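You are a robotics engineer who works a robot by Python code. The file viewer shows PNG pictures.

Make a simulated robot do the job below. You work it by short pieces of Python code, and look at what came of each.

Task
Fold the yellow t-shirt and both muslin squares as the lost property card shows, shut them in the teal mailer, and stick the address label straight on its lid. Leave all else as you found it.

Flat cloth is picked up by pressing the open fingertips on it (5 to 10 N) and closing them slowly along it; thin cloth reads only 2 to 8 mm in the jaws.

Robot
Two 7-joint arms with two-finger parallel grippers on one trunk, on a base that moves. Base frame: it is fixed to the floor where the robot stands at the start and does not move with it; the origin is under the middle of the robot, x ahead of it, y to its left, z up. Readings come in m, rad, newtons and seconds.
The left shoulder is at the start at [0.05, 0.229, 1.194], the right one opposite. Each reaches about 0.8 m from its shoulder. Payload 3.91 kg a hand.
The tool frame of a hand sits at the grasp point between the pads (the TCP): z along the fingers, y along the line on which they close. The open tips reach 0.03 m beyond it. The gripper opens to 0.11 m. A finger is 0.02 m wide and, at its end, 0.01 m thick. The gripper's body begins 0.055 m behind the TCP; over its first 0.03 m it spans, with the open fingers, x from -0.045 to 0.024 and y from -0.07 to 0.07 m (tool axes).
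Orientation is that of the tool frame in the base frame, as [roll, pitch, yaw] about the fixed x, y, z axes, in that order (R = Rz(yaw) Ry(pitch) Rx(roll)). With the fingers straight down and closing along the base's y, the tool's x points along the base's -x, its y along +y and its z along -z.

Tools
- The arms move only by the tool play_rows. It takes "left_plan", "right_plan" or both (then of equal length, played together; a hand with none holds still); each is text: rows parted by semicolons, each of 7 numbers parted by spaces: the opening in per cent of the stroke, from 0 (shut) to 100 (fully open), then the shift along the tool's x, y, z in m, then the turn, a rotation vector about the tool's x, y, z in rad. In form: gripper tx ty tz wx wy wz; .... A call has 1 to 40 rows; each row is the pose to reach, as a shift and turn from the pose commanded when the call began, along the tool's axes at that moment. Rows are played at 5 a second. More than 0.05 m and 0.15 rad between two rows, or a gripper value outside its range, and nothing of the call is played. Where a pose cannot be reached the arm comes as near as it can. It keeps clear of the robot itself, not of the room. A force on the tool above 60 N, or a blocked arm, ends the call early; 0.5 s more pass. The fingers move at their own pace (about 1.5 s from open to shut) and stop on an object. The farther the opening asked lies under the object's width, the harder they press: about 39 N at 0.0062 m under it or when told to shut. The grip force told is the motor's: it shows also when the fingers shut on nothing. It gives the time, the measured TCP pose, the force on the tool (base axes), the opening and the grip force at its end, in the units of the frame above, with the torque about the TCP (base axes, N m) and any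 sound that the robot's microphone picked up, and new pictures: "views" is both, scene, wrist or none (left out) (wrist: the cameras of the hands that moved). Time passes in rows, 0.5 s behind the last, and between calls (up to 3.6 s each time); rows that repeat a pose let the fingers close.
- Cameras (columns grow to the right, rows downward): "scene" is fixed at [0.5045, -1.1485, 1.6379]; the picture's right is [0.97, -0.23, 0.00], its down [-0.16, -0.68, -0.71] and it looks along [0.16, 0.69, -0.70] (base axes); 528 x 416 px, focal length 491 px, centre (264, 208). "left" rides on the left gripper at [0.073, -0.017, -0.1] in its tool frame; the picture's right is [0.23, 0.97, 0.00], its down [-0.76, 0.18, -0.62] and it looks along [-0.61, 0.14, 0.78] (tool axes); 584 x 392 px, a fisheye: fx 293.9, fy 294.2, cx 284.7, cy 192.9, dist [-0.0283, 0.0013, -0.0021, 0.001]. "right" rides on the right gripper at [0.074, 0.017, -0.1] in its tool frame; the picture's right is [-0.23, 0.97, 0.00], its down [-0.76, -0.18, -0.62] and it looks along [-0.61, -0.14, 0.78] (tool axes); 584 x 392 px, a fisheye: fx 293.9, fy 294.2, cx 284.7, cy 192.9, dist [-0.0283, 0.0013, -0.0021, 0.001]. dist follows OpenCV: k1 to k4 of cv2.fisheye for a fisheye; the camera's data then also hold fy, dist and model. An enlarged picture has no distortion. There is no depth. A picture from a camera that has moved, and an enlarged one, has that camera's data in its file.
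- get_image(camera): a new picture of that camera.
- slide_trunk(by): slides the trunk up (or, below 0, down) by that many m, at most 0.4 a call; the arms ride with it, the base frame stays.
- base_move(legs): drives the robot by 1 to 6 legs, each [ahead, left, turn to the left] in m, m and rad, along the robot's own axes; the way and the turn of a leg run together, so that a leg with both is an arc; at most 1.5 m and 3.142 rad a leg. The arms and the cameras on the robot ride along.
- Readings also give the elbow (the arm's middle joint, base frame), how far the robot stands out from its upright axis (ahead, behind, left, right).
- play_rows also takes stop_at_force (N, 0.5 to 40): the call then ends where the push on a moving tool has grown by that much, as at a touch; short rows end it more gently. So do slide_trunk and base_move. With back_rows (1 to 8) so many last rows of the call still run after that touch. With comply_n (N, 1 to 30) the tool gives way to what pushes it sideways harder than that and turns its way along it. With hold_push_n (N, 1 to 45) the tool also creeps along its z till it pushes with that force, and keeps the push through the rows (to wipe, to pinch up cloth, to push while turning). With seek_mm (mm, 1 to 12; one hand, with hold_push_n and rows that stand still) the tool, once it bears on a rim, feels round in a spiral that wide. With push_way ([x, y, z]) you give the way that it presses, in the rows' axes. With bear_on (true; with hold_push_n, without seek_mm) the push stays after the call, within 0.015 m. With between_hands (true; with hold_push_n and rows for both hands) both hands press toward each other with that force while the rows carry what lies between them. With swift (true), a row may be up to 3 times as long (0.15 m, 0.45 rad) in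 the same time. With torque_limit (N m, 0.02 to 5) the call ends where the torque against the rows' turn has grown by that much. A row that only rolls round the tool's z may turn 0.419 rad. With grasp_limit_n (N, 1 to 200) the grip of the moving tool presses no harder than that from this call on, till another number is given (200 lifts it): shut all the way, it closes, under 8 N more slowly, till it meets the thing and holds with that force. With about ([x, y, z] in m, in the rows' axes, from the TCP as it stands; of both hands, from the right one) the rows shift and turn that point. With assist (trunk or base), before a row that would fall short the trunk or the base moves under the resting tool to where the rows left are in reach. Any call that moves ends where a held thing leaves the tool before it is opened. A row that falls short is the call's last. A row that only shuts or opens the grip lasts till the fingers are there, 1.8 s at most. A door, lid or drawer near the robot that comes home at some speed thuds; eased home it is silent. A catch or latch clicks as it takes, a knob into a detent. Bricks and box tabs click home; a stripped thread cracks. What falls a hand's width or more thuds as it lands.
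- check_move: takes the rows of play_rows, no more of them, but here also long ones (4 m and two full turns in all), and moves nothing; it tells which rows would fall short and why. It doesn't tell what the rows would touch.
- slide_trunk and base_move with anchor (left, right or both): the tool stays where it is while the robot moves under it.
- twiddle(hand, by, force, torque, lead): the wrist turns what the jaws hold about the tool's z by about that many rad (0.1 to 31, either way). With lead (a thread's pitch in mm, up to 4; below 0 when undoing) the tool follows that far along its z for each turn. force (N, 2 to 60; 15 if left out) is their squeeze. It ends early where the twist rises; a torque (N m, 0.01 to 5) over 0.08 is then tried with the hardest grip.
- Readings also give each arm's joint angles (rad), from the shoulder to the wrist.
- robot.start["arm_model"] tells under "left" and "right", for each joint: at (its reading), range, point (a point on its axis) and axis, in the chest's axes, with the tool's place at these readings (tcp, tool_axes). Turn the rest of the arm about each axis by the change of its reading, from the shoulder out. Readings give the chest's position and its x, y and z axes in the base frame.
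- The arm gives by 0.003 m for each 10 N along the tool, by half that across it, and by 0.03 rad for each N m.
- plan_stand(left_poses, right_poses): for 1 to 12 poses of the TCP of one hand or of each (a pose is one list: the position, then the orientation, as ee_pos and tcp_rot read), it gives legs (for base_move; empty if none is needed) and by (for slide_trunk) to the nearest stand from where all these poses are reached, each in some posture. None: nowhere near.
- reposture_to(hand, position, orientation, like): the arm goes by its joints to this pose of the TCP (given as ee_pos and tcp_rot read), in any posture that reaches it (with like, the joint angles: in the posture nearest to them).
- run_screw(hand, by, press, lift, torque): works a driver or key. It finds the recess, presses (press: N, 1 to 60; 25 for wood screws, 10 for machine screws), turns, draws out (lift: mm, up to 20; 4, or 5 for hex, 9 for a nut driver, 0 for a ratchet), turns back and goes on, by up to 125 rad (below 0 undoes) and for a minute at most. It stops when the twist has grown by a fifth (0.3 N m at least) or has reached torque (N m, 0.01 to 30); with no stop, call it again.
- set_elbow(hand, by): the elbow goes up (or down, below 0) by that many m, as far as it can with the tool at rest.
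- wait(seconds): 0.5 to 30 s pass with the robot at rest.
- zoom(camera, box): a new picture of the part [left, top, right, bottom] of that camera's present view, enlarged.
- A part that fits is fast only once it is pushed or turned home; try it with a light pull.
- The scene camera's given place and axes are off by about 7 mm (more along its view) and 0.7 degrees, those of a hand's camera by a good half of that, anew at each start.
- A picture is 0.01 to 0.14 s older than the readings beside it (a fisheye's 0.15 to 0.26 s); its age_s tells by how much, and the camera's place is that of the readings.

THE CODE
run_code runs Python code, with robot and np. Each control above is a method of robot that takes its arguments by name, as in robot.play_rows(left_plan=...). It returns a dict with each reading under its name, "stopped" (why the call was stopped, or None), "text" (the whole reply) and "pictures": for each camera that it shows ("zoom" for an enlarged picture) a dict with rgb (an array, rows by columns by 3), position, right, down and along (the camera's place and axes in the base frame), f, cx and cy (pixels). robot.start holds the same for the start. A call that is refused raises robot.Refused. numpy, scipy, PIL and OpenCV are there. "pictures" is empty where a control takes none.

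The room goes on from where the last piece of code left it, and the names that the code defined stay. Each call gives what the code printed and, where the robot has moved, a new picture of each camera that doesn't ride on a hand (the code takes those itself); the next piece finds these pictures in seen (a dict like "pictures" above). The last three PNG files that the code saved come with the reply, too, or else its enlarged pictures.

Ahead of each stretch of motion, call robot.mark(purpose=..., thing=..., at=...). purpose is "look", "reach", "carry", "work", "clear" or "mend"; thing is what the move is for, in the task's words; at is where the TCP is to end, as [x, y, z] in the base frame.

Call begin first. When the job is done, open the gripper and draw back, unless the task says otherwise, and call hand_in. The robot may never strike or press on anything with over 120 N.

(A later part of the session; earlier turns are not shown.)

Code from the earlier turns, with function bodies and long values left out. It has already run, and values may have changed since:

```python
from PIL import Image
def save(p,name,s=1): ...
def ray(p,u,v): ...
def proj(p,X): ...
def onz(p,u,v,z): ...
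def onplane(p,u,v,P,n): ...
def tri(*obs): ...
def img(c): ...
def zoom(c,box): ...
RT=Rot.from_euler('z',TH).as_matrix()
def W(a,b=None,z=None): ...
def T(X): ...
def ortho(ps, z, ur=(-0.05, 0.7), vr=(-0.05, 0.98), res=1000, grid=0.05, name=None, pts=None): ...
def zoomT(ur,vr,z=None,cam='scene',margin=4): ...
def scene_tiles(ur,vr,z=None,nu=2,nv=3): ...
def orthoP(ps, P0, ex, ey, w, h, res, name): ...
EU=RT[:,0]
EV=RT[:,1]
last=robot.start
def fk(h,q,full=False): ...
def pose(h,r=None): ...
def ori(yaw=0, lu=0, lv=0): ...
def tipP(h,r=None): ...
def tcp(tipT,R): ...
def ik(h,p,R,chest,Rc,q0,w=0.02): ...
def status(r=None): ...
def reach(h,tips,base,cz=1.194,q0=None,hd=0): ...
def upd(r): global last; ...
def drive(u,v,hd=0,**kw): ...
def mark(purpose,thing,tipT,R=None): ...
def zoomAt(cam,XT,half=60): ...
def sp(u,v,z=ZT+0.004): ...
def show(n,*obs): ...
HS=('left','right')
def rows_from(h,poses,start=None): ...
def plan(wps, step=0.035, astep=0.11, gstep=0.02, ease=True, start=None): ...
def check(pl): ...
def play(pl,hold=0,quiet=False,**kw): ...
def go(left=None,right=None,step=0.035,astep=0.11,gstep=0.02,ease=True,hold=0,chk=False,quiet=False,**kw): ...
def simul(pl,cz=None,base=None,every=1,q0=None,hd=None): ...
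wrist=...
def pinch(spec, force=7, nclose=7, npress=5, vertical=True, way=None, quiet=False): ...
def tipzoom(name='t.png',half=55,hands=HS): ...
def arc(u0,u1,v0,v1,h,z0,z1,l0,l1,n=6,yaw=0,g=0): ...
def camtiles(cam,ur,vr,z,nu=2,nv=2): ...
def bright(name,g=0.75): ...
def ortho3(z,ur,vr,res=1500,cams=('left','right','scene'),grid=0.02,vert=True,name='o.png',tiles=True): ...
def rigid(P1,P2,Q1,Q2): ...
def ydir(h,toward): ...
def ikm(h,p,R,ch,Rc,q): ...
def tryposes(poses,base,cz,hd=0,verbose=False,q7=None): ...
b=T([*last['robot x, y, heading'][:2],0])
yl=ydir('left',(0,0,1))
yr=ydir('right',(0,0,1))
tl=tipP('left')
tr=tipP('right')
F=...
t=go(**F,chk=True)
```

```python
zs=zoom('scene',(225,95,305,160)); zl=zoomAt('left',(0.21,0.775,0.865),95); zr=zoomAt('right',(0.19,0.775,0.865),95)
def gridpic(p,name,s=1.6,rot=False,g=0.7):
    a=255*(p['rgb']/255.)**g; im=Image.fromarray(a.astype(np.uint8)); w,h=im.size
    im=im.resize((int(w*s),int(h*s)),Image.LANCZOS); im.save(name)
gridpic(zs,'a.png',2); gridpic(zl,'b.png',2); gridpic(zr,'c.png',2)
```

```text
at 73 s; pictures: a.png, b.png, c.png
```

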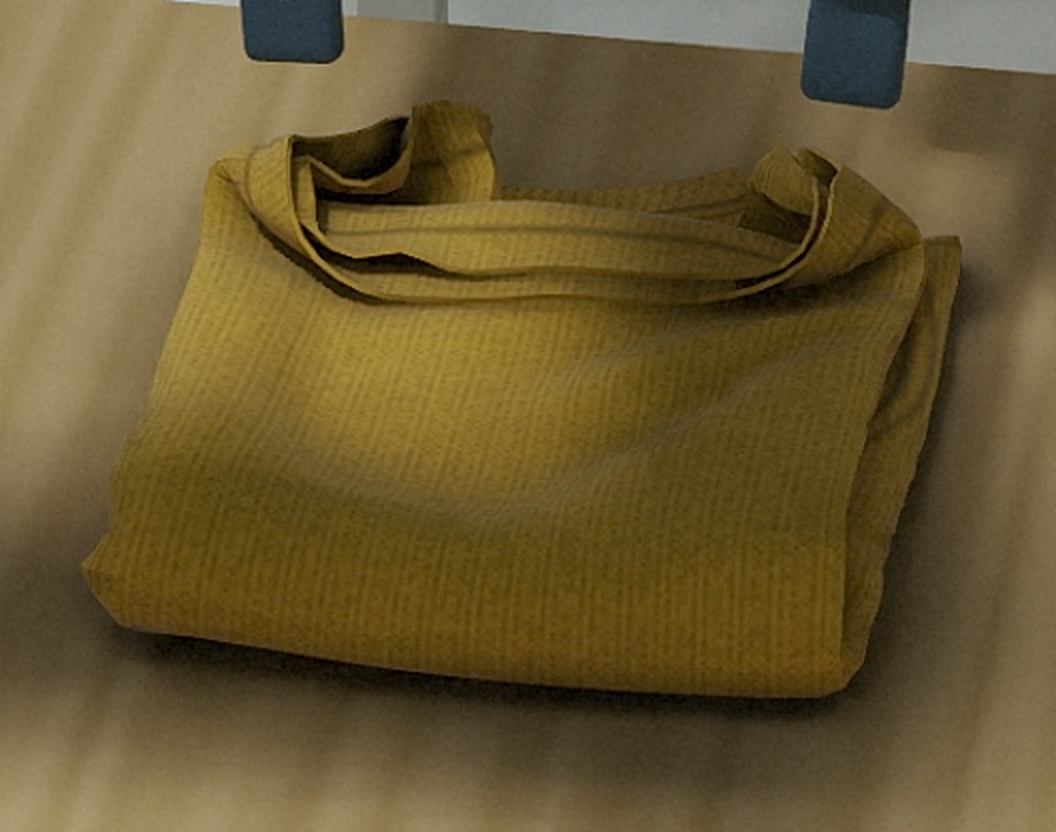

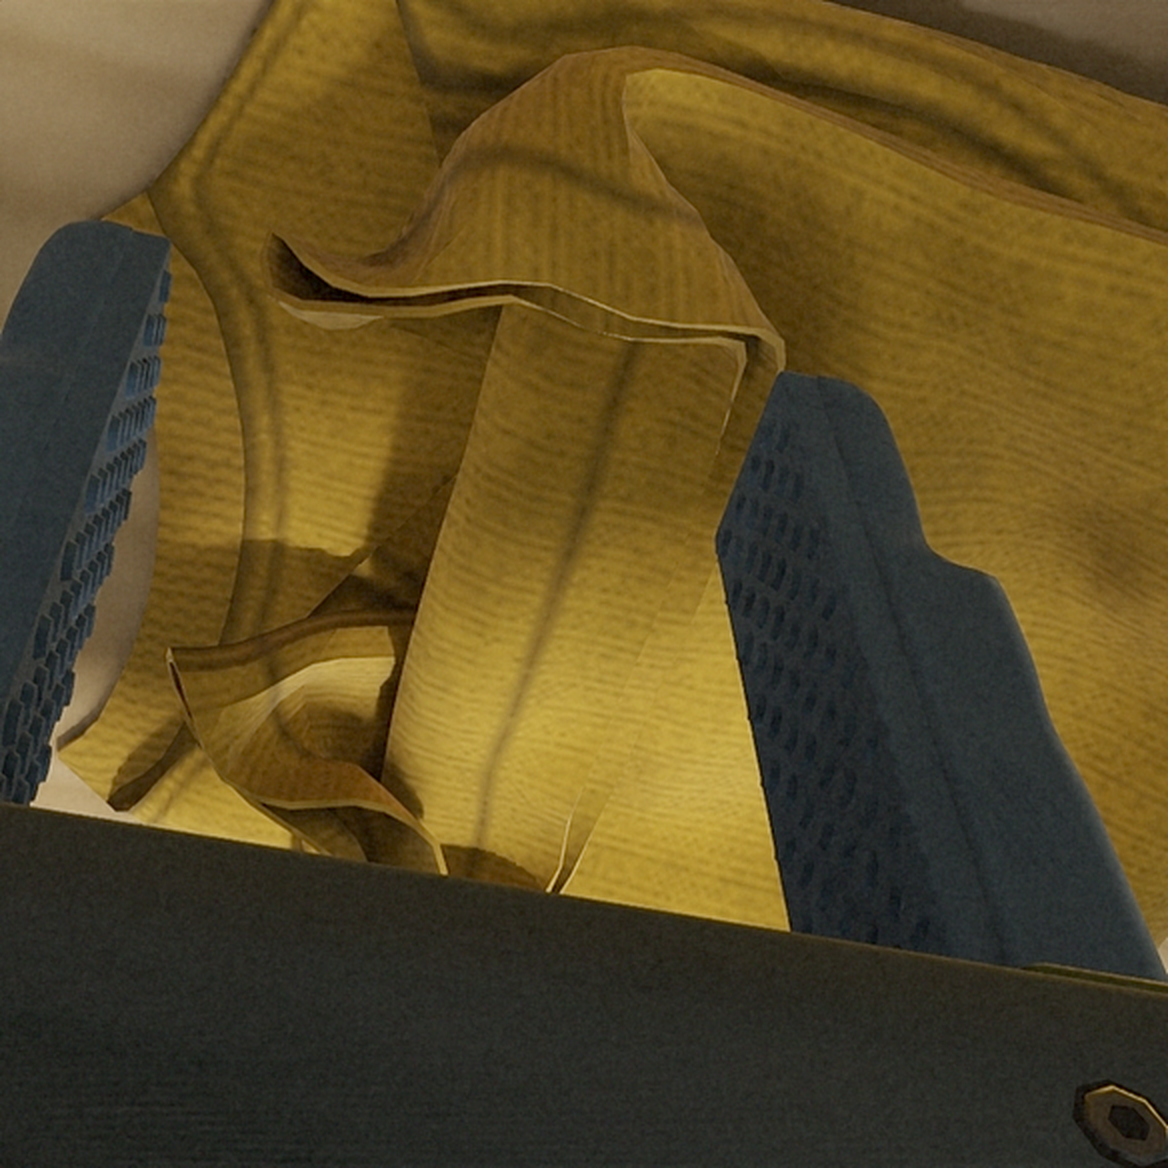

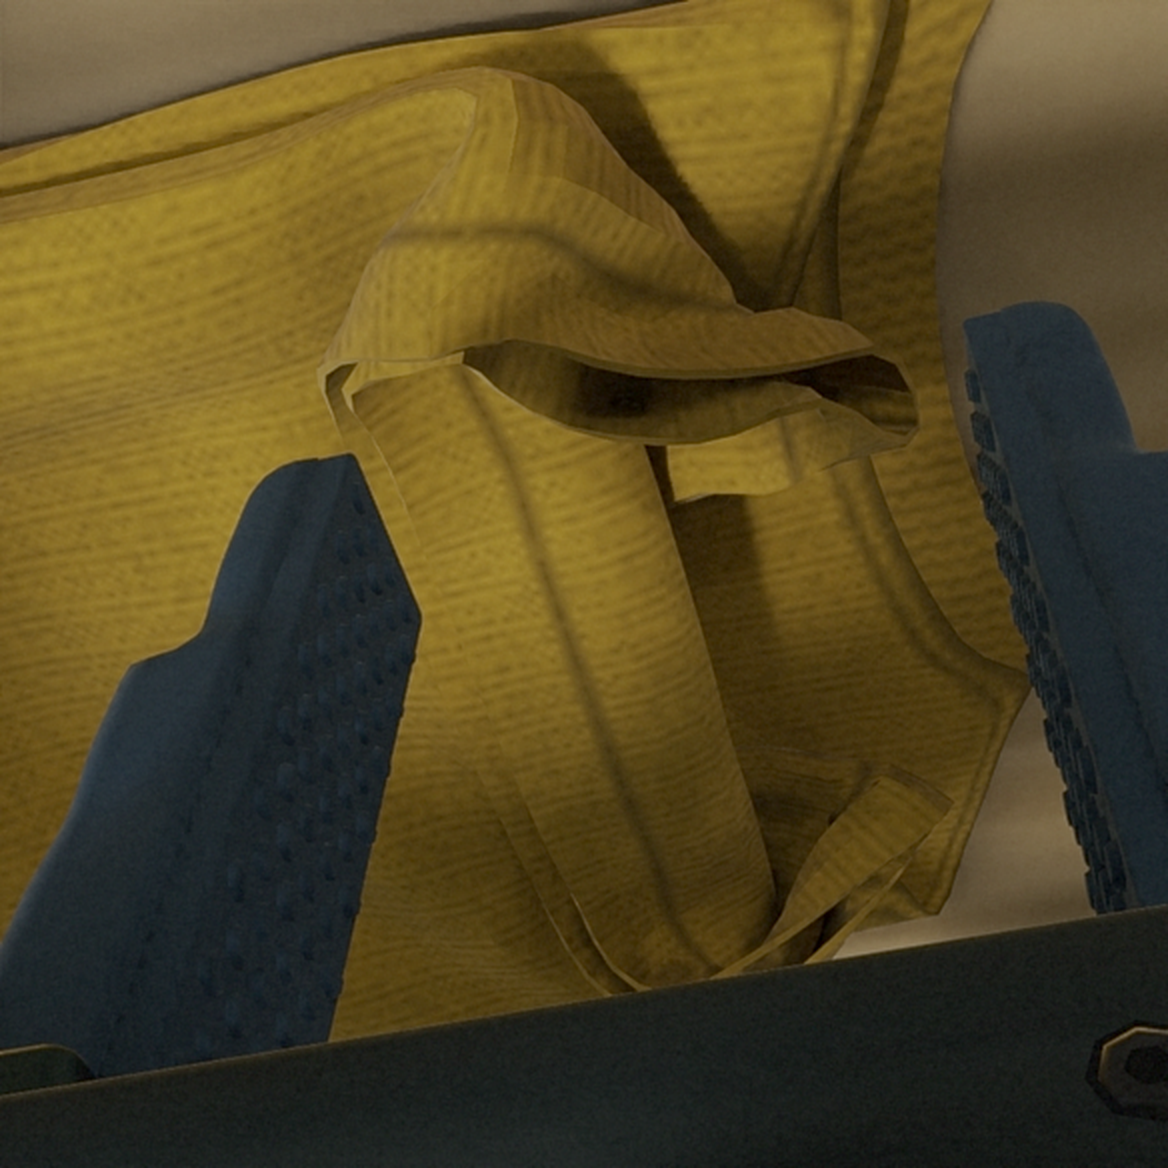

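```python
h2=lambda p,u,v:(p,u/2,v/2)
show('collar far point',h2(zr,1030,686),h2(zl,148,192))
show('cuff near top',h2(zr,500,342),h2(zs,291,137))
show('cuff near flap tip',h2(zr,905,368),h2(zl,170,650),h2(zs,415,105))
show('cuff far flap tip',h2(zl,272,235),h2(zr,950,800))
show('hem edge mid',h2(zl,700,560),h2(zs,560,297))
show('hem edge mid R',h2(zr,440,700),h2(zs,560,297))
show('right fingertip',h2(zr,300,462),h2(zs,250,58))
show('left fingertip',h2(zl,835,378),h2(zs,893,103))
show('far shoulder corner',h2(zr,940,912),h2(zs,960,238))
print(tipP('right'),tipP('left'))
```

```text
collar far point [0.242  0.836  0.8371] [0.004, 0.004]
cuff near top [0.1451 0.7762 0.8746] [0.0019, 0.0019]
cuff near flap tip [0.17   0.8248 0.8514] [0.0045, 0.0055, 0.0047]
cuff far flap tip [0.2482 0.8193 0.8537] [0.0034, 0.0034]
hem edge mid [0.2104 0.7557 0.8529] [0.0016, 0.0016]
hem edge mid R [0.2081 0.7458 0.8586] [0.0029, 0.0029]
right fingertip [0.1392 0.7602 0.9038] [0.0024, 0.0024]
left fingertip [0.276  0.7665 0.9042] [0.0033, 0.0033]
far shoulder corner [0.2915 0.8107 0.8397] [0.001, 0.001]
[0.1408 0.7999 0.9153] [0.2636 0.8002 0.9139]
at 73 s; pictures: none, as the robot has not moved
```

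```python
RL=ori(180,15,-9); RR=ori(0,-15,-9)
F=dict(left=[((0.25,0.75,0.905),ori(180,10,-5),0.02),((0.24,0.730,0.868),RL,0.004)],right=[((0.157,0.745,0.905),ori(0,-10,-5),0.02),((0.167,0.723,0.868),RR,0.004)],step=0.02,gstep=0.012)
t=go(**F,chk=True)
if 'short' not in t:
    mark('mend','yellow t-shirt',(0.24,0.775,0.862),RL)
    go(**F,quiet=True)
    pl={}
    for h in HS:
        p,R=pose(h); y=RT@ydir(h,(0,1,0)); rows=[(p,R,0.004)]*6
        for g in np.linspace(0.014,0.098,9): rows.append((p+y*(g-0.004)/2,R,g))
        pl[h]=rows+[rows[-1]]
    t=check(pl)
    if 'short' not in t:
        play(pl,hold_push_n=4)
    save(zoom('scene',(210,70,330,170)),'z1.png',2); bright('z1.png'); wrist()
```

```text
7 rows: every row is in reach
16 rows: every row is in reach
left joints allow a turn about the tool's z of: [4.014, -1.92]
right joints allow a turn about the tool's z of: [5.061, -2.269]
left tip [0.2367 0.7782 0.8608] z [-0.26  0.15 -0.96] x [ 0.97  0.02 -0.26] gap 0.0987 grip 0.2 F [ 0.7 -0.6  2.7] 
    q [ 1.18  0.19 -1.55  1.25 -1.76  1.66  1.08] elb [0.139 0.997 1.127]
right tip [0.1686 0.7719 0.8621] z [ 0.25  0.15 -0.96] x [-0.97  0.02 -0.25] gap 0.0976 grip 0.2 F [ 0.5 -0.8  1.7] 
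    q [ 1.44  0.17 -2.02  1.88 -2.18  1.1  -1.21] elb [0.157 0.467 1.194]
base [-0.1941  0.7292] -0.2 chest z 1.2441 t 78.5 stopped None
at 79 s; pictures: scene, z1.png, w.png
```

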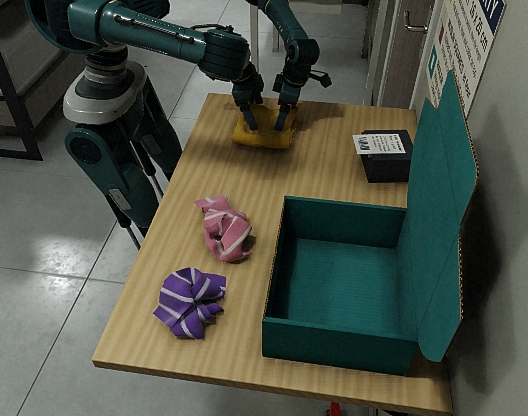

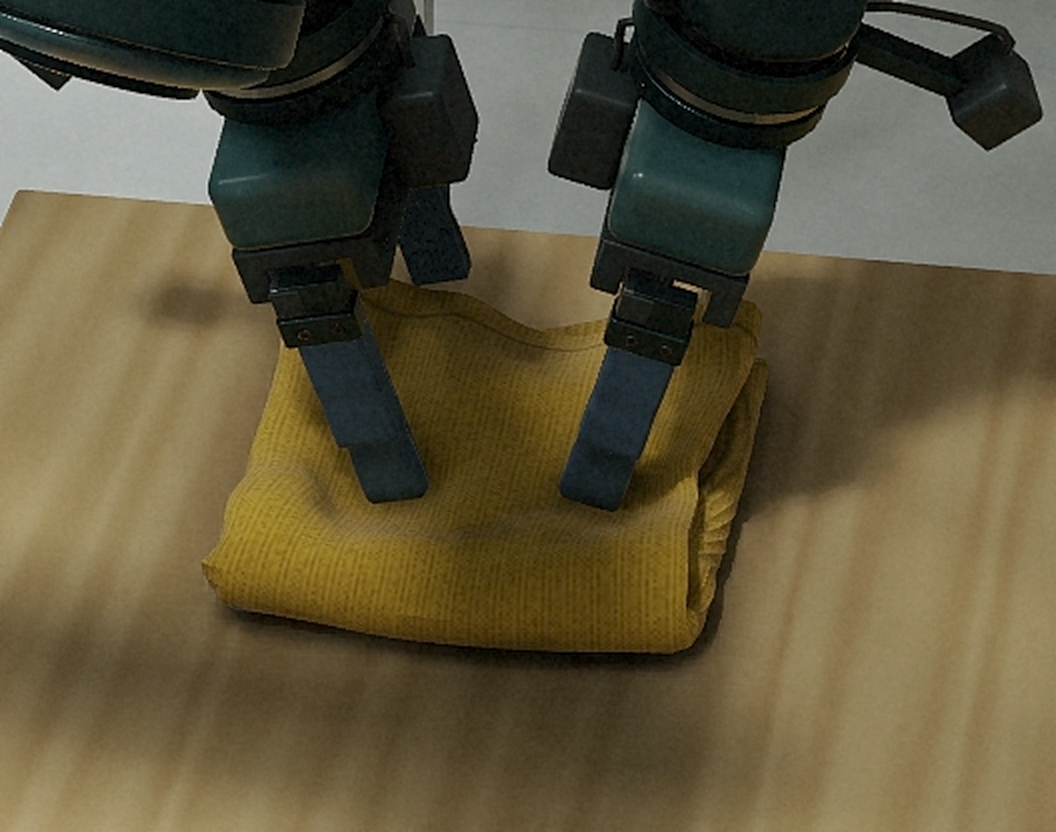

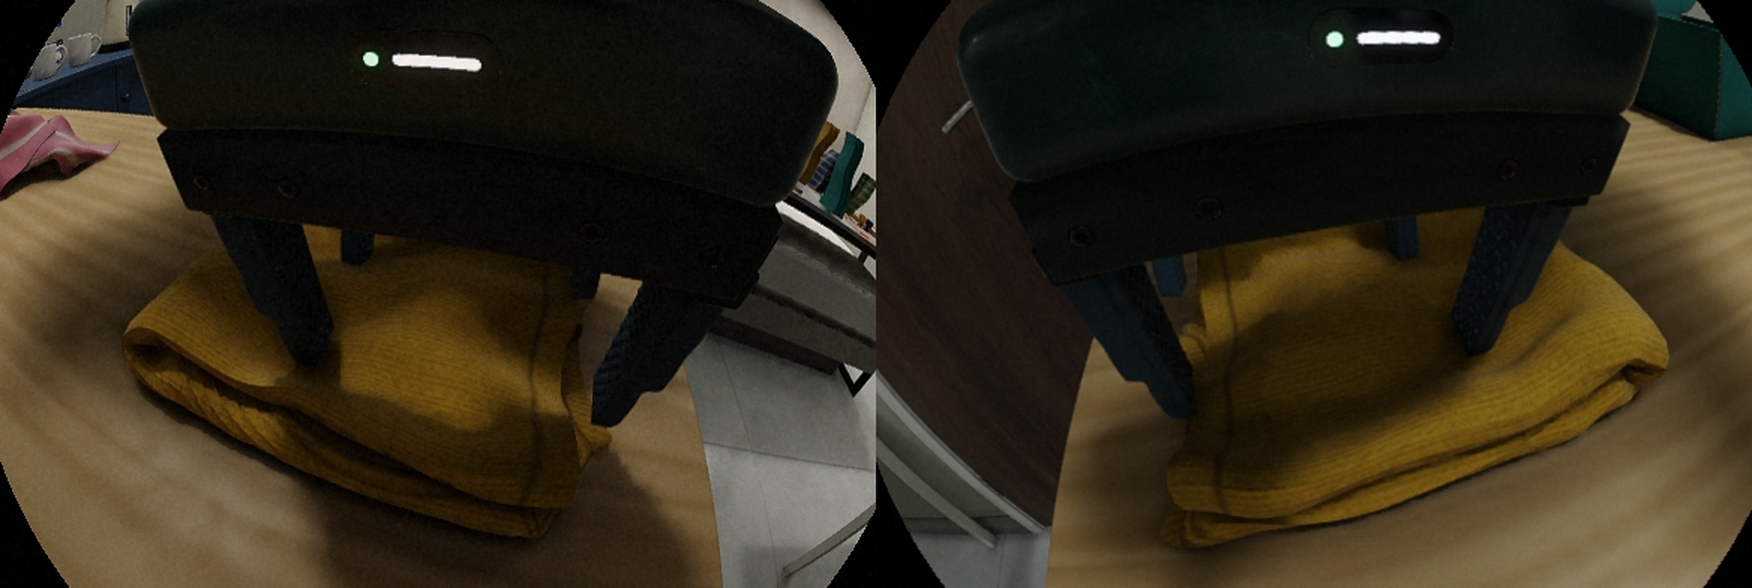

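```python
za=zoom('scene',(255,185,430,375)); gridpic(za,'a.png',2.4)
zb=zoom('scene',(400,60,490,210)); gridpic(zb,'b.png',2.4)
zc=zoom('scene',(385,190,490,380)); gridpic(zc,'c.png',2.4)
def boxposes(un,uf,ln,lf,vend=0.20,lv=-25):
    return {'left':[((uf,0.32,1.02),ori(180,lf,0)),((uf,0.27,0.93),ori(180,lf,-10)),((uf,vend,0.875),ori(180,lf,lv)),((uf,0.15,0.87),ori(180,lf,0))],
            'right':[((un,0.32,1.02),ori(0,ln,0)),((un,0.27,0.93),ori(0,ln,-10)),((un,vend,0.875),ori(0,ln,lv)),((un,0.15,0.87),ori(0,ln,0))]}
res=[]
for (un,uf,ln,lf) in ((0.345,0.46,-4,0),(0.375,0.49,-20,-15)):
  for hd,bu in ((0,-0.155),(-15,-0.185),(-30,-0.205)):
    for bv in (0.14,0.2,0.26,0.32):
        o=tryposes(boxposes(un,uf,ln,lf),(bu,bv),1.19,hd,q7={'left':1.0,'right':-2})
        print(un,hd,bv,np.round(o,3))
```

```text
0.345 0 0.14 [0.012 0.055 0.096 0.131]
0.345 0 0.2 [0.026 0.126 0.11  0.144]
0.345 0 0.26 [0.045 0.214 0.099 0.134]
0.345 0 0.32 [0.067 0.316 0.189 0.224]
0.345 -15 0.14 [0.065 0.294 0.4   0.513]
0.345 -15 0.2 [0.037 0.175 0.02  0.055]
0.345 -15 0.26 [0.024 0.116 0.096 0.131]
0.345 -15 0.32 [0.043 0.202 0.096 0.131]
0.345 -30 0.14 [0.127 0.515 0.358 0.801]
0.345 -30 0.2 [0.096 0.413 0.297 0.658]
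0.345 -30 0.26 [0.069 0.31  0.02  0.055]
0.345 -30 0.32 [0.046 0.213 0.02  0.131]
0.375 0 0.14 [0.011 0.05  0.02  0.055]
0.375 0 0.2 [0.016 0.076 0.146 0.181]
0.375 0 0.26 [0.036 0.168 0.297 0.332]
0.375 0 0.32 [0.059 0.272 0.26  0.295]
0.375 -15 0.14 [0.058 0.254 0.575 0.785]
0.375 -15 0.2 [0.029 0.131 0.357 0.392]
0.375 -15 0.26 [0.014 0.067 0.098 0.133]
0.375 -15 0.32 [0.034 0.155 0.096 0.131]
0.375 -30 0.14 [0.123 0.464 0.525 0.829]
0.375 -30 0.2 [0.09  0.361 0.336 0.686]
0.375 -30 0.26 [0.061 0.256 0.147 0.569]
0.375 -30 0.32 [0.035 0.155 0.02  0.055]
at 79 s; pictures: a.png, b.png, c.png
```

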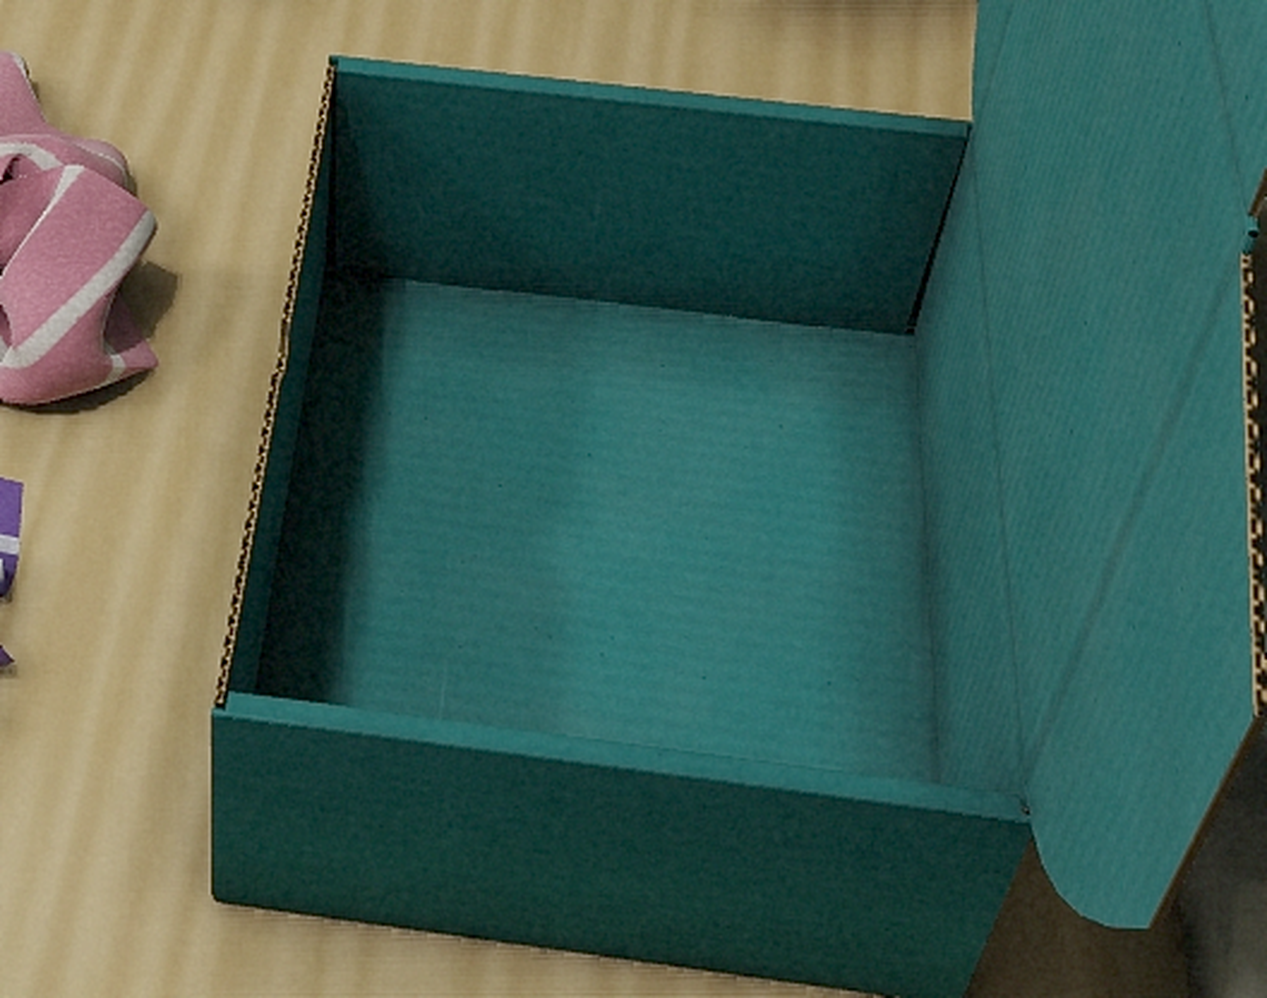

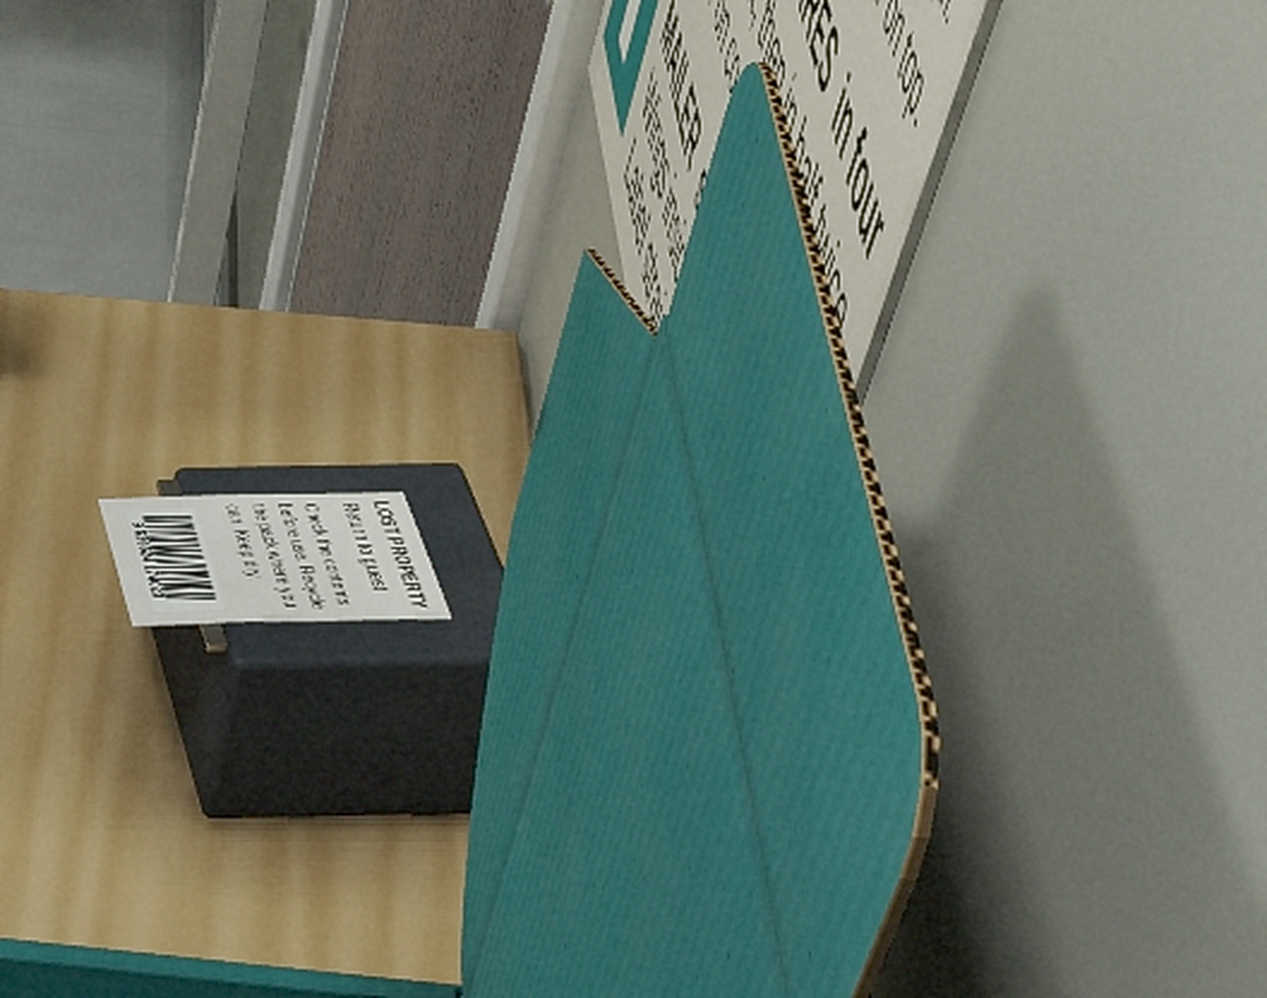

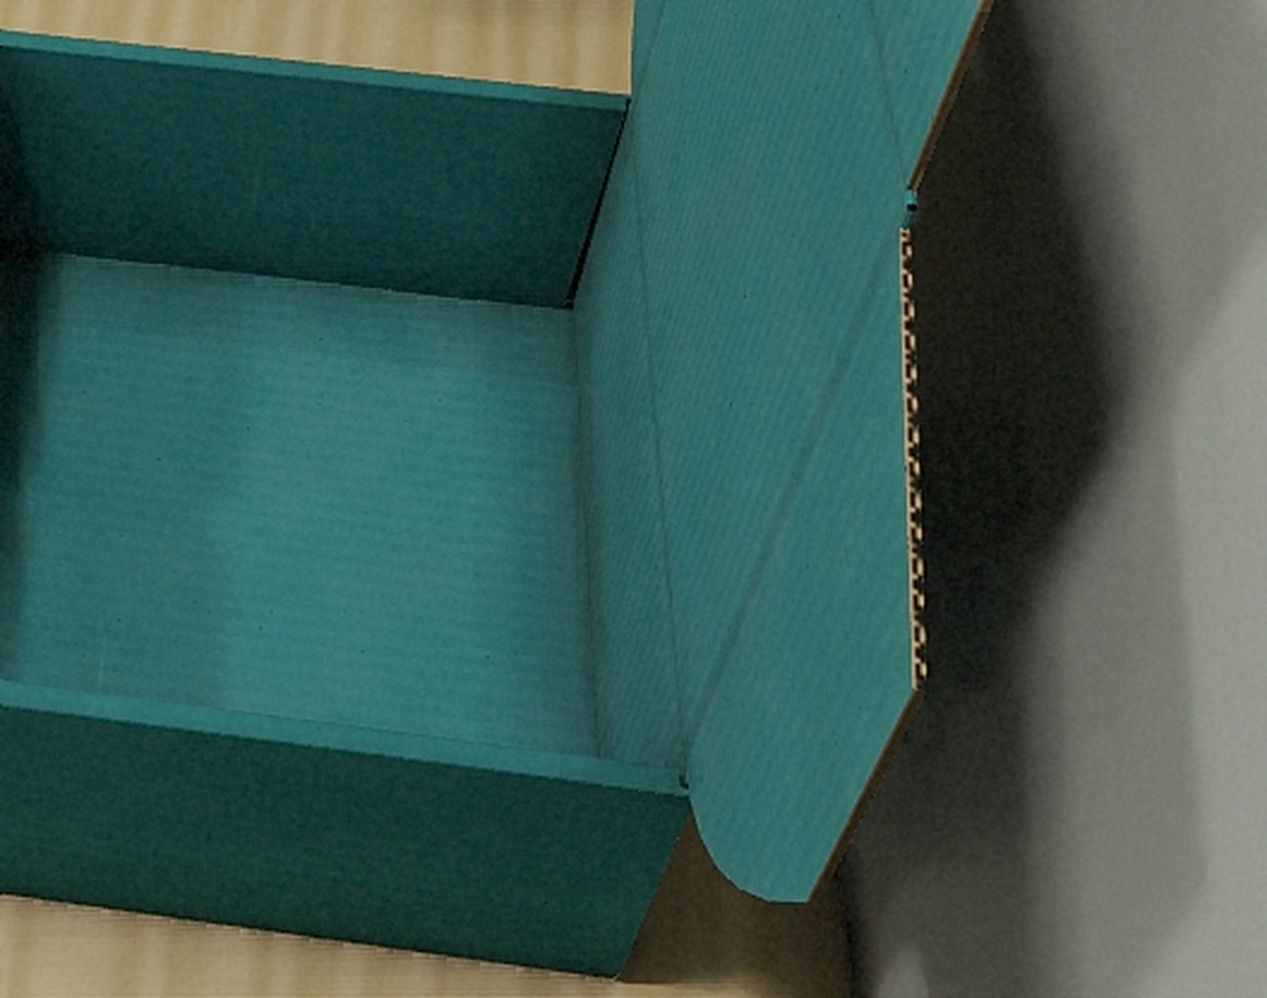

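```python
s=2.4
for n,(p,u,v),z in [('FL top',(za,333,57),0.949),('FR top',(za,213,712),0.949),('BL top',(za,970,122),0.949),('BR top',(za,1030,822),0.949),('BL in top',(za,966,137),0.949),('BR in top',(za,1022,798),0.949),('BL floor',(za,915,335),0.835),('FR bot',(za,213,900),0.832),('BR bot',(zc,618,978),0.832)]:
    print(n,T(onz(p,u/s,v/s,z)))
def onv(p,u,v,vv): return T(onplane(p,u,v,W(0,vv,0),EV))
def onu(p,u,v,uu): return T(onplane(p,u,v,W(uu,0,0),EU))
print('lid crease L',onv(zb,660/s,333/s,0.333),'R',onv(zc,908/s,228/s,0.067))
S=img('scene')
for (u,v),vv in (((157,170),0.61),((160,210),0.61),((172,135),0.85),((180,158),0.85),((143,98),0.73),((145,75),0.73)):
    print((u,v),onv(S,u,v,vv))
def boxposes():
    L=[((0,0.40,1.14),-25),((0,0.315,1.02),-25),((0,0.28,0.94),-22),((0,0.20,0.88),-15),((0,0.15,0.875),0),((0,0.19,0.865),9)]
    return {'left':[((0.452,v,z),ori(180,-4,lv)) for (_,v,z),lv in L],'right':[((0.342,v,z),ori(0,-4,lv)) for (_,v,z),lv in L]}
for bv in (0.11,0.14,0.17): print(bv,tryposes(boxposes(),(-0.155,bv),1.19,0,True,q7={'left':1.0,'right':-2}))
```

```text
FL top [0.302  0.3476 0.949 ]
FR top [0.2983 0.0491 0.949 ]
BL top [0.5455 0.3461 0.949 ]
BR top [0.5447 0.0462 0.949 ]
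BL in top [0.5435 0.3377 0.949 ]
BR in top [0.543  0.0541 0.949 ]
BL floor [0.5457 0.3377 0.835 ]
FR bot [0.298  0.0496 0.832 ]
BR bot [0.5471 0.0474 0.832 ]
lid crease L [0.5455 0.333  1.1875] R [0.5488 0.067  1.1775]
(157, 170) [-0.0806  0.61    0.7525]
(160, 210) [-0.0965  0.61    0.5932]
(172, 135) [-0.1132  0.85    0.6948]
(180, 158) [-0.0982  0.85    0.602 ]
(143, 98) [-0.1331  0.73    0.9042]
(145, 75) [-0.1147  0.73    0.9758]
left [0.452 0.4   1.14 ] err 0.000 0.00 [ 1.96  0.38 -1.85  0.93 -1.63  1.83  0.44] elb [0.17 0.44 1.3 ]
left [0.452 0.315 1.02 ] err 0.000 0.00 [ 1.77  0.26 -1.87  0.99 -1.65  1.7   0.69] elb [0.2  0.4  1.24]
left [0.452 0.28  0.94 ] err 0.000 0.00 [ 1.63  0.19 -1.88  0.94 -1.68  1.57  0.76] elb [0.2  0.38 1.2 ]
left [0.452 0.2   0.88 ] err 0.000 0.00 [ 1.49  0.   -1.85  0.73 -1.66  1.45  0.76] elb [0.2  0.32 1.16]
left [0.452 0.15  0.875] err 0.000 0.00 [ 1.46  0.04 -1.73  0.76 -1.58  1.32  0.74] elb [0.2  0.33 1.15]
left [0.452 0.19  0.865] err 0.000 0.00 [ 1.42  0.25 -1.67  0.92 -1.53  1.22  0.66] elb [0.2  0.4  1.14]
right [0.342 0.4   1.14 ] err 0.023 0.10 [ 1.89 -0.38 -1.57  0.72 -1.16  1.19 -2.03] elb [0.16 0.01 1.28]
right [0.342 0.315 1.02 ] err 0.000 0.00 [ 1.73 -0.17 -1.72  1.02 -1.24  1.08 -2.  ] elb [ 0.19 -0.05  1.23]
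right [0.342 0.28  0.94 ] err 0.000 0.00 [ 1.63 -0.1  -1.82  1.12 -1.32  0.98 -1.98] elb [ 0.2  -0.07  1.2 ]
right [0.342 0.2   0.88 ] err 0.000 0.00 [ 1.6   0.04 -1.94  1.27 -1.39  0.96 -1.96] elb [ 0.21 -0.11  1.19]
right [0.342 0.15  0.875] err 0.000 0.00 [ 1.66 -0.   -2.03  1.25 -1.4   1.14 -1.93] elb [ 0.2  -0.1   1.21]
right [0.342 0.19  0.865] err 0.000 0.00 [ 1.59 -0.26 -2.06  0.94 -1.38  1.3  -1.97] elb [ 0.19 -0.02  1.19]
0.11 (np.float64(0.0225497359729839), np.float64(0.1005207431830363), np.float64(0.18136919909242288), np.float64(0.7189040970709918))
left [0.452 0.4   1.14 ] err 0.000 0.00 [ 1.96  0.32 -1.84  0.91 -1.62  1.84  0.48] elb [0.18 0.45 1.3 ]
left [0.452 0.315 1.02 ] err 0.000 0.00 [ 1.76  0.18 -1.87  0.94 -1.64  1.71  0.71] elb [0.2  0.4  1.24]
left [0.452 0.28  0.94 ] err 0.000 0.00 [ 1.62  0.1  -1.88  0.87 -1.66  1.58  0.77] elb [0.21 0.38 1.2 ]
left [0.452 0.2   0.88 ] err 0.000 0.00 [ 1.48 -0.11 -1.85  0.59 -1.65  1.46  0.74] elb [0.2  0.32 1.16]
left [0.452 0.15  0.875] err 0.000 0.00 [ 1.45 -0.07 -1.73  0.64 -1.57  1.33  0.72] elb [0.2  0.33 1.15]
left [0.452 0.19  0.865] err 0.000 0.00 [ 1.42  0.17 -1.67  0.86 -1.53  1.22  0.69] elb [0.2  0.4  1.14]
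right [0.342 0.4   1.14 ] err 0.008 0.04 [ 1.9  -0.38 -1.57  0.67 -1.14  1.28 -2.08] elb [0.16 0.04 1.28]
right [0.342 0.315 1.02 ] err 0.000 0.00 [ 1.73 -0.06 -1.72  1.15 -1.25  1.07 -1.98] elb [ 0.2  -0.05  1.24]
right [0.342 0.28  0.94 ] err 0.000 0.00 [ 1.64  0.   -1.82  1.23 -1.34  0.97 -1.97] elb [ 0.2  -0.07  1.21]
right [0.342 0.2   0.88 ] err 0.000 0.00 [ 1.6   0.14 -1.94  1.36 -1.42  0.95 -1.96] elb [ 0.2  -0.11  1.19]
right [0.342 0.15  0.875] err 0.000 0.00 [ 1.67  0.09 -2.03  1.34 -1.43  1.13 -1.93] elb [ 0.2  -0.1   1.21]
right [0.342 0.19  0.865] err 0.000 0.00 [ 1.62 -0.16 -2.06  1.08 -1.41  1.28 -1.94] elb [ 0.2  -0.02  1.2 ]
0.14 (np.float64(0.00840338935764183), np.float64(0.0385468701949853), np.float64(0.16617946518877558), np.float64(0.5926159438466558))
left [0.452 0.4   1.14 ] err 0.000 0.00 [ 1.95  0.25 -1.83  0.87 -1.6   1.86  0.51] elb [0.18 0.46 1.3 ]
left [0.452 0.315 1.02 ] err 0.000 0.00 [ 1.75  0.09 -1.86  0.86 -1.63  1.72  0.72] elb [0.2  0.41 1.24]
left [0.452 0.28  0.94 ] err 0.000 0.00 [ 1.6   0.01 -1.88  0.77 -1.65  1.6   0.76] elb [0.21 0.38 1.19]
left [0.452 0.2   0.88 ] err 0.000 0.00 [ 1.45 -0.26 -1.85  0.37 -1.64  1.47  0.67] elb [0.19 0.3  1.15]
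left [0.452 0.15  0.875] err 0.000 0.00 [ 1.43 -0.21 -1.73  0.45 -1.55  1.34  0.67] elb [0.19 0.32 1.15]
left [0.452 0.19  0.865] err 0.000 0.00 [ 1.41  0.08 -1.68  0.78 -1.52  1.22  0.7 ] elb [0.2  0.4  1.14]
right [0.342 0.4   1.14 ] err 0.000 0.00 [ 1.83 -0.33 -1.41  0.71 -1.32  1.39 -2.06] elb [0.17 0.06 1.27]
right [0.342 0.315 1.02 ] err 0.000 0.00 [ 1.62  0.04 -1.54  1.26 -1.44  1.18 -1.94] elb [ 0.21 -0.05  1.21]
right [0.342 0.28  0.94 ] err 0.000 0.00 [ 1.51  0.12 -1.64  1.33 -1.53  1.1  -1.95] elb [ 0.2  -0.08  1.17]
right [0.342 0.2   0.88 ] err 0.000 0.00 [ 1.47  0.26 -1.74  1.43 -1.6   1.09 -1.97] elb [ 0.2  -0.12  1.16]
right [0.342 0.15  0.875] err 0.000 0.00 [ 1.54  0.23 -1.84  1.42 -1.63  1.27 -1.93] elb [ 0.2  -0.11  1.18]
right [0.342 0.19  0.865] err 0.000 0.00 [ 1.52 -0.01 -1.88  1.19 -1.62  1.39 -1.91] elb [ 0.2  -0.04  1.17]
0.17 (np.float64(6.755021224171295e-05), np.float64(0.00030674762458070954), np.float64(0.1520775534551364), np.float64(0.3676774237455112))
at 79 s; pictures: none, as the robot has not moved
```

```python
F=dict(left=[((0.245,0.781,0.885),ori(180,10,-5),0.085),((0.257,0.786,0.888),ori(180,1,0),0.062)],right=[((0.160,0.775,0.885),ori(0,-10,-5),0.085),((0.146,0.781,0.888),ori(0,-2,0),0.062)],step=0.015,gstep=0.012)
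t=go(**F,chk=True)
if 'short' not in t:
    mark('reach','yellow t-shirt',(0.257,0.786,0.888),ori(180,1,0))
    go(**F)
    save(zoom('scene',(210,70,330,170)),'z1.png',2); bright('z1.png'); wrist()
    ortho3(0.848,(0.07,0.33),(0.6,0.9),res=2000,vert=False)
```

```text
6 rows: every row is in reach
left joints allow a turn about the tool's z of: [4.189, -2.269]
right joints allow a turn about the tool's z of: [4.887, -1.571]
left tip [0.2568 0.787  0.8873] z [-0.02  0.   -1.  ] x [ 1.   -0.   -0.02] gap 0.0623 grip 0.0 F [ 0.2 -0.  -0.1] 
    q [ 1.2   0.38 -1.51  1.55 -1.9   1.5   1.18] elb [0.13  1.055 1.138]
right tip [0.1465 0.781  0.8871] z [ 0.04  0.01 -1.  ] x [-1.   -0.   -0.04] gap 0.0623 grip 0.1 F [ 0.1 -0.1  0.1] 
    q [ 1.48  0.07 -1.92  1.75 -1.78  1.24 -1.4 ] elb [0.161 0.498 1.208]
base [-0.194   0.7293] -0.2 chest z 1.2441 t 80.2 stopped None
at 80 s; pictures: scene, z1.png, w.png, o.png
```

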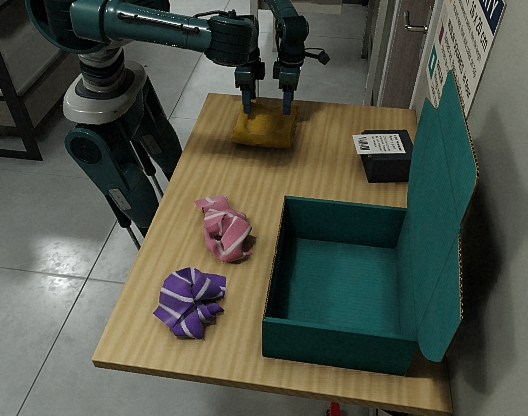

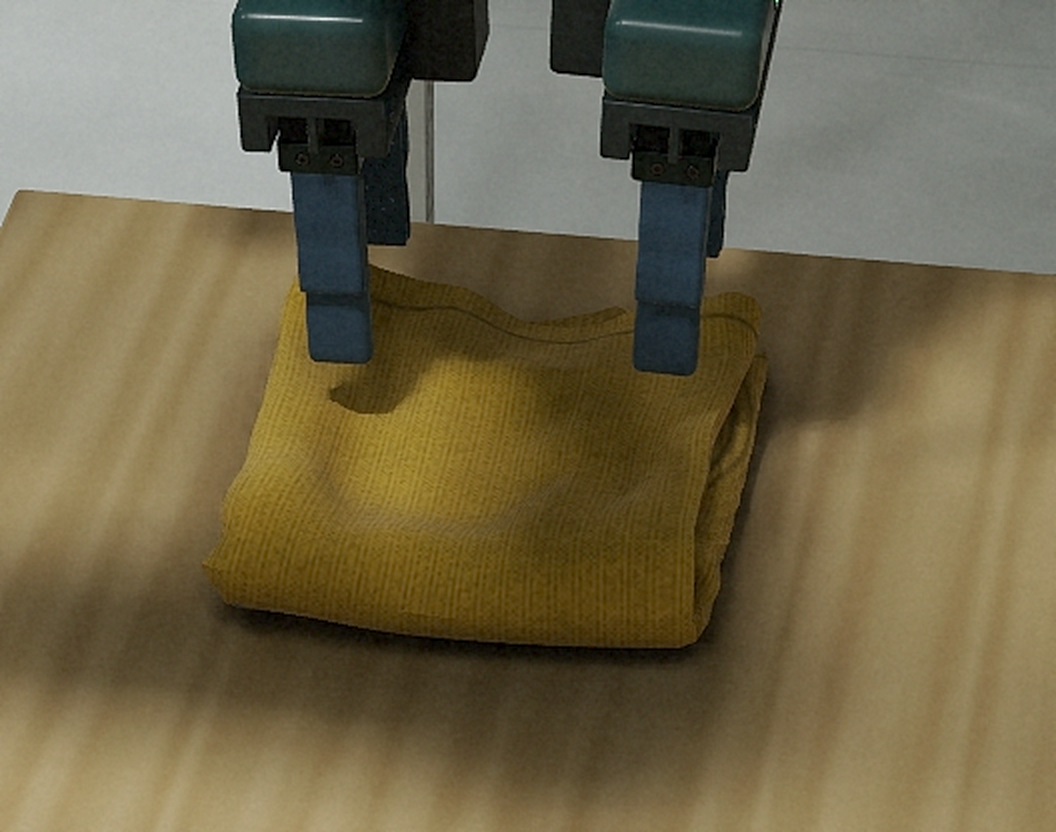

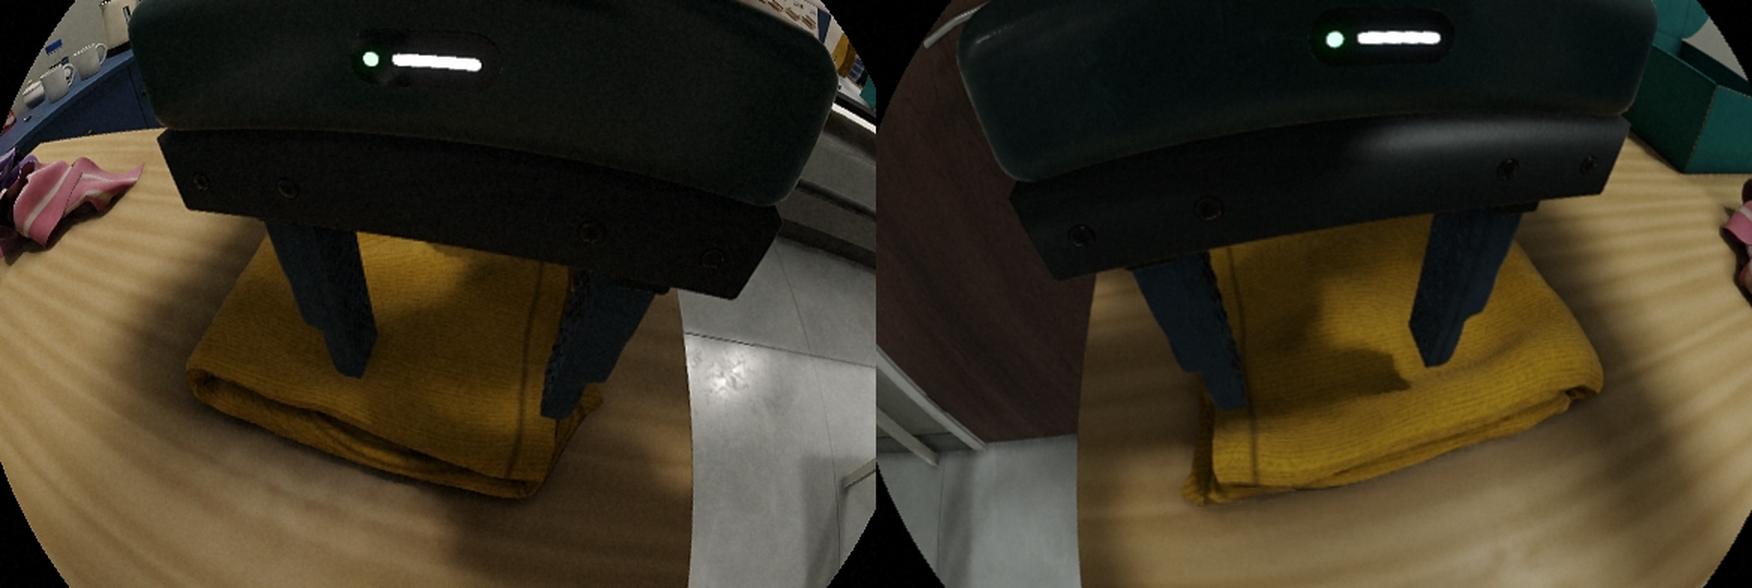

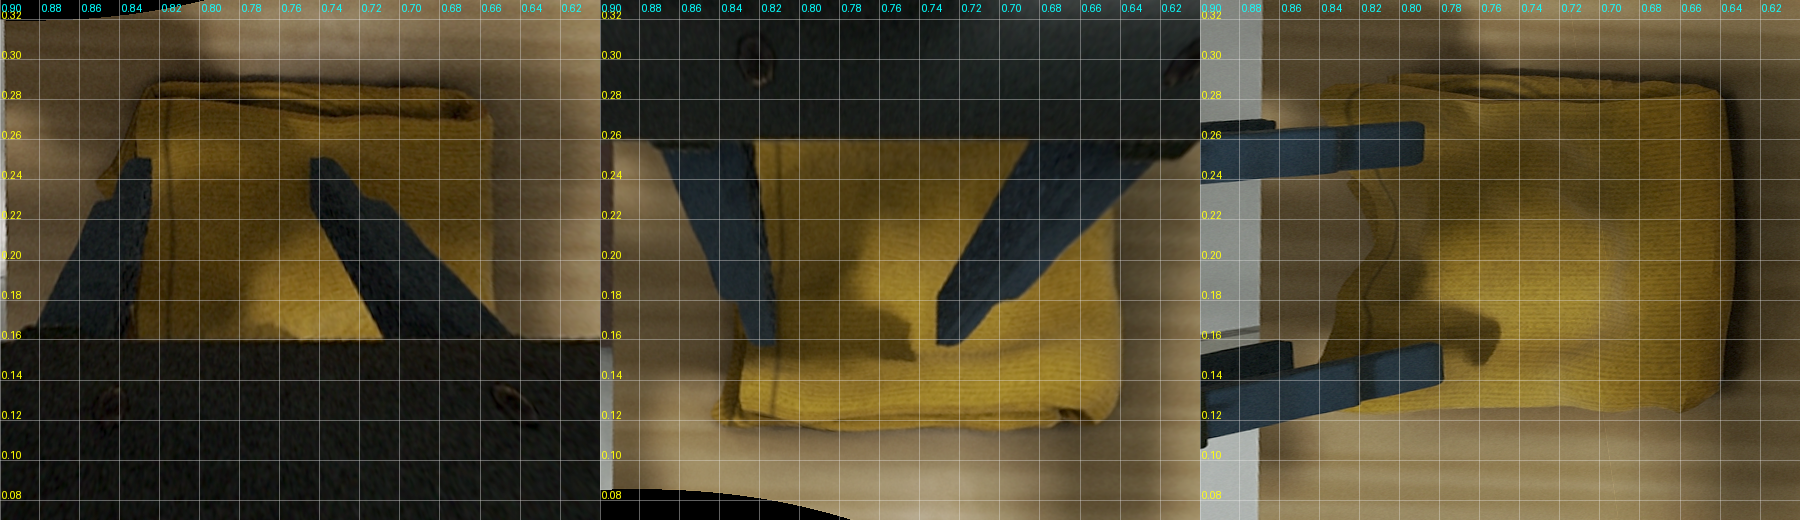

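```python
mark('work','yellow t-shirt',(0.257,0.79,0.85),ori(180,1,0))
go(left=[((0.257,0.790,0.861),None,0.062)],right=[((0.146,0.787,0.861),None,0.062)],step=0.012,quiet=True)
r=pinch({'left':((0,0,0),(0,0,0)),'right':((0,0,0),(0,0,0))},npress=5,nclose=10,vertical=False,force=9)
tipzoom(half=80); save(zoom('scene',(210,70,330,170)),'z1.png',2); bright('z1.png')
```

```text
left joints allow a turn about the tool's z of: [4.189, -2.269]
right joints allow a turn about the tool's z of: [5.061, -1.571]
stopped in row 10 (right hand): the held thing left the tool; the commanded pose is now the measured one
left tip [0.2575 0.7868 0.8495] z [-0.01 -0.01 -1.  ] x [ 1.   -0.   -0.01] gap 0.029 grip 1.4 F [-1.2  0.3  4.4] 
    q [ 1.14  0.37 -1.54  1.49 -1.95  1.42  1.15] elb [0.124 1.051 1.121]
right tip [0.147  0.7876 0.8524] z [ 0.04  0.01 -1.  ] x [-1.   -0.   -0.04] gap 0.0287 grip 2.5 F [-0.1 -0.4  3.4] 
    q [ 1.41  0.03 -1.97  1.67 -1.83  1.19 -1.42] elb [0.158 0.508 1.187]
base [-0.194   0.7293] -0.2 chest z 1.2439 t 84.8 stopped stopped in row 10 (right hand): the held thing left the tool; the commanded pose is now the measured one
at 85 s; pictures: scene, t.png, z1.png
```

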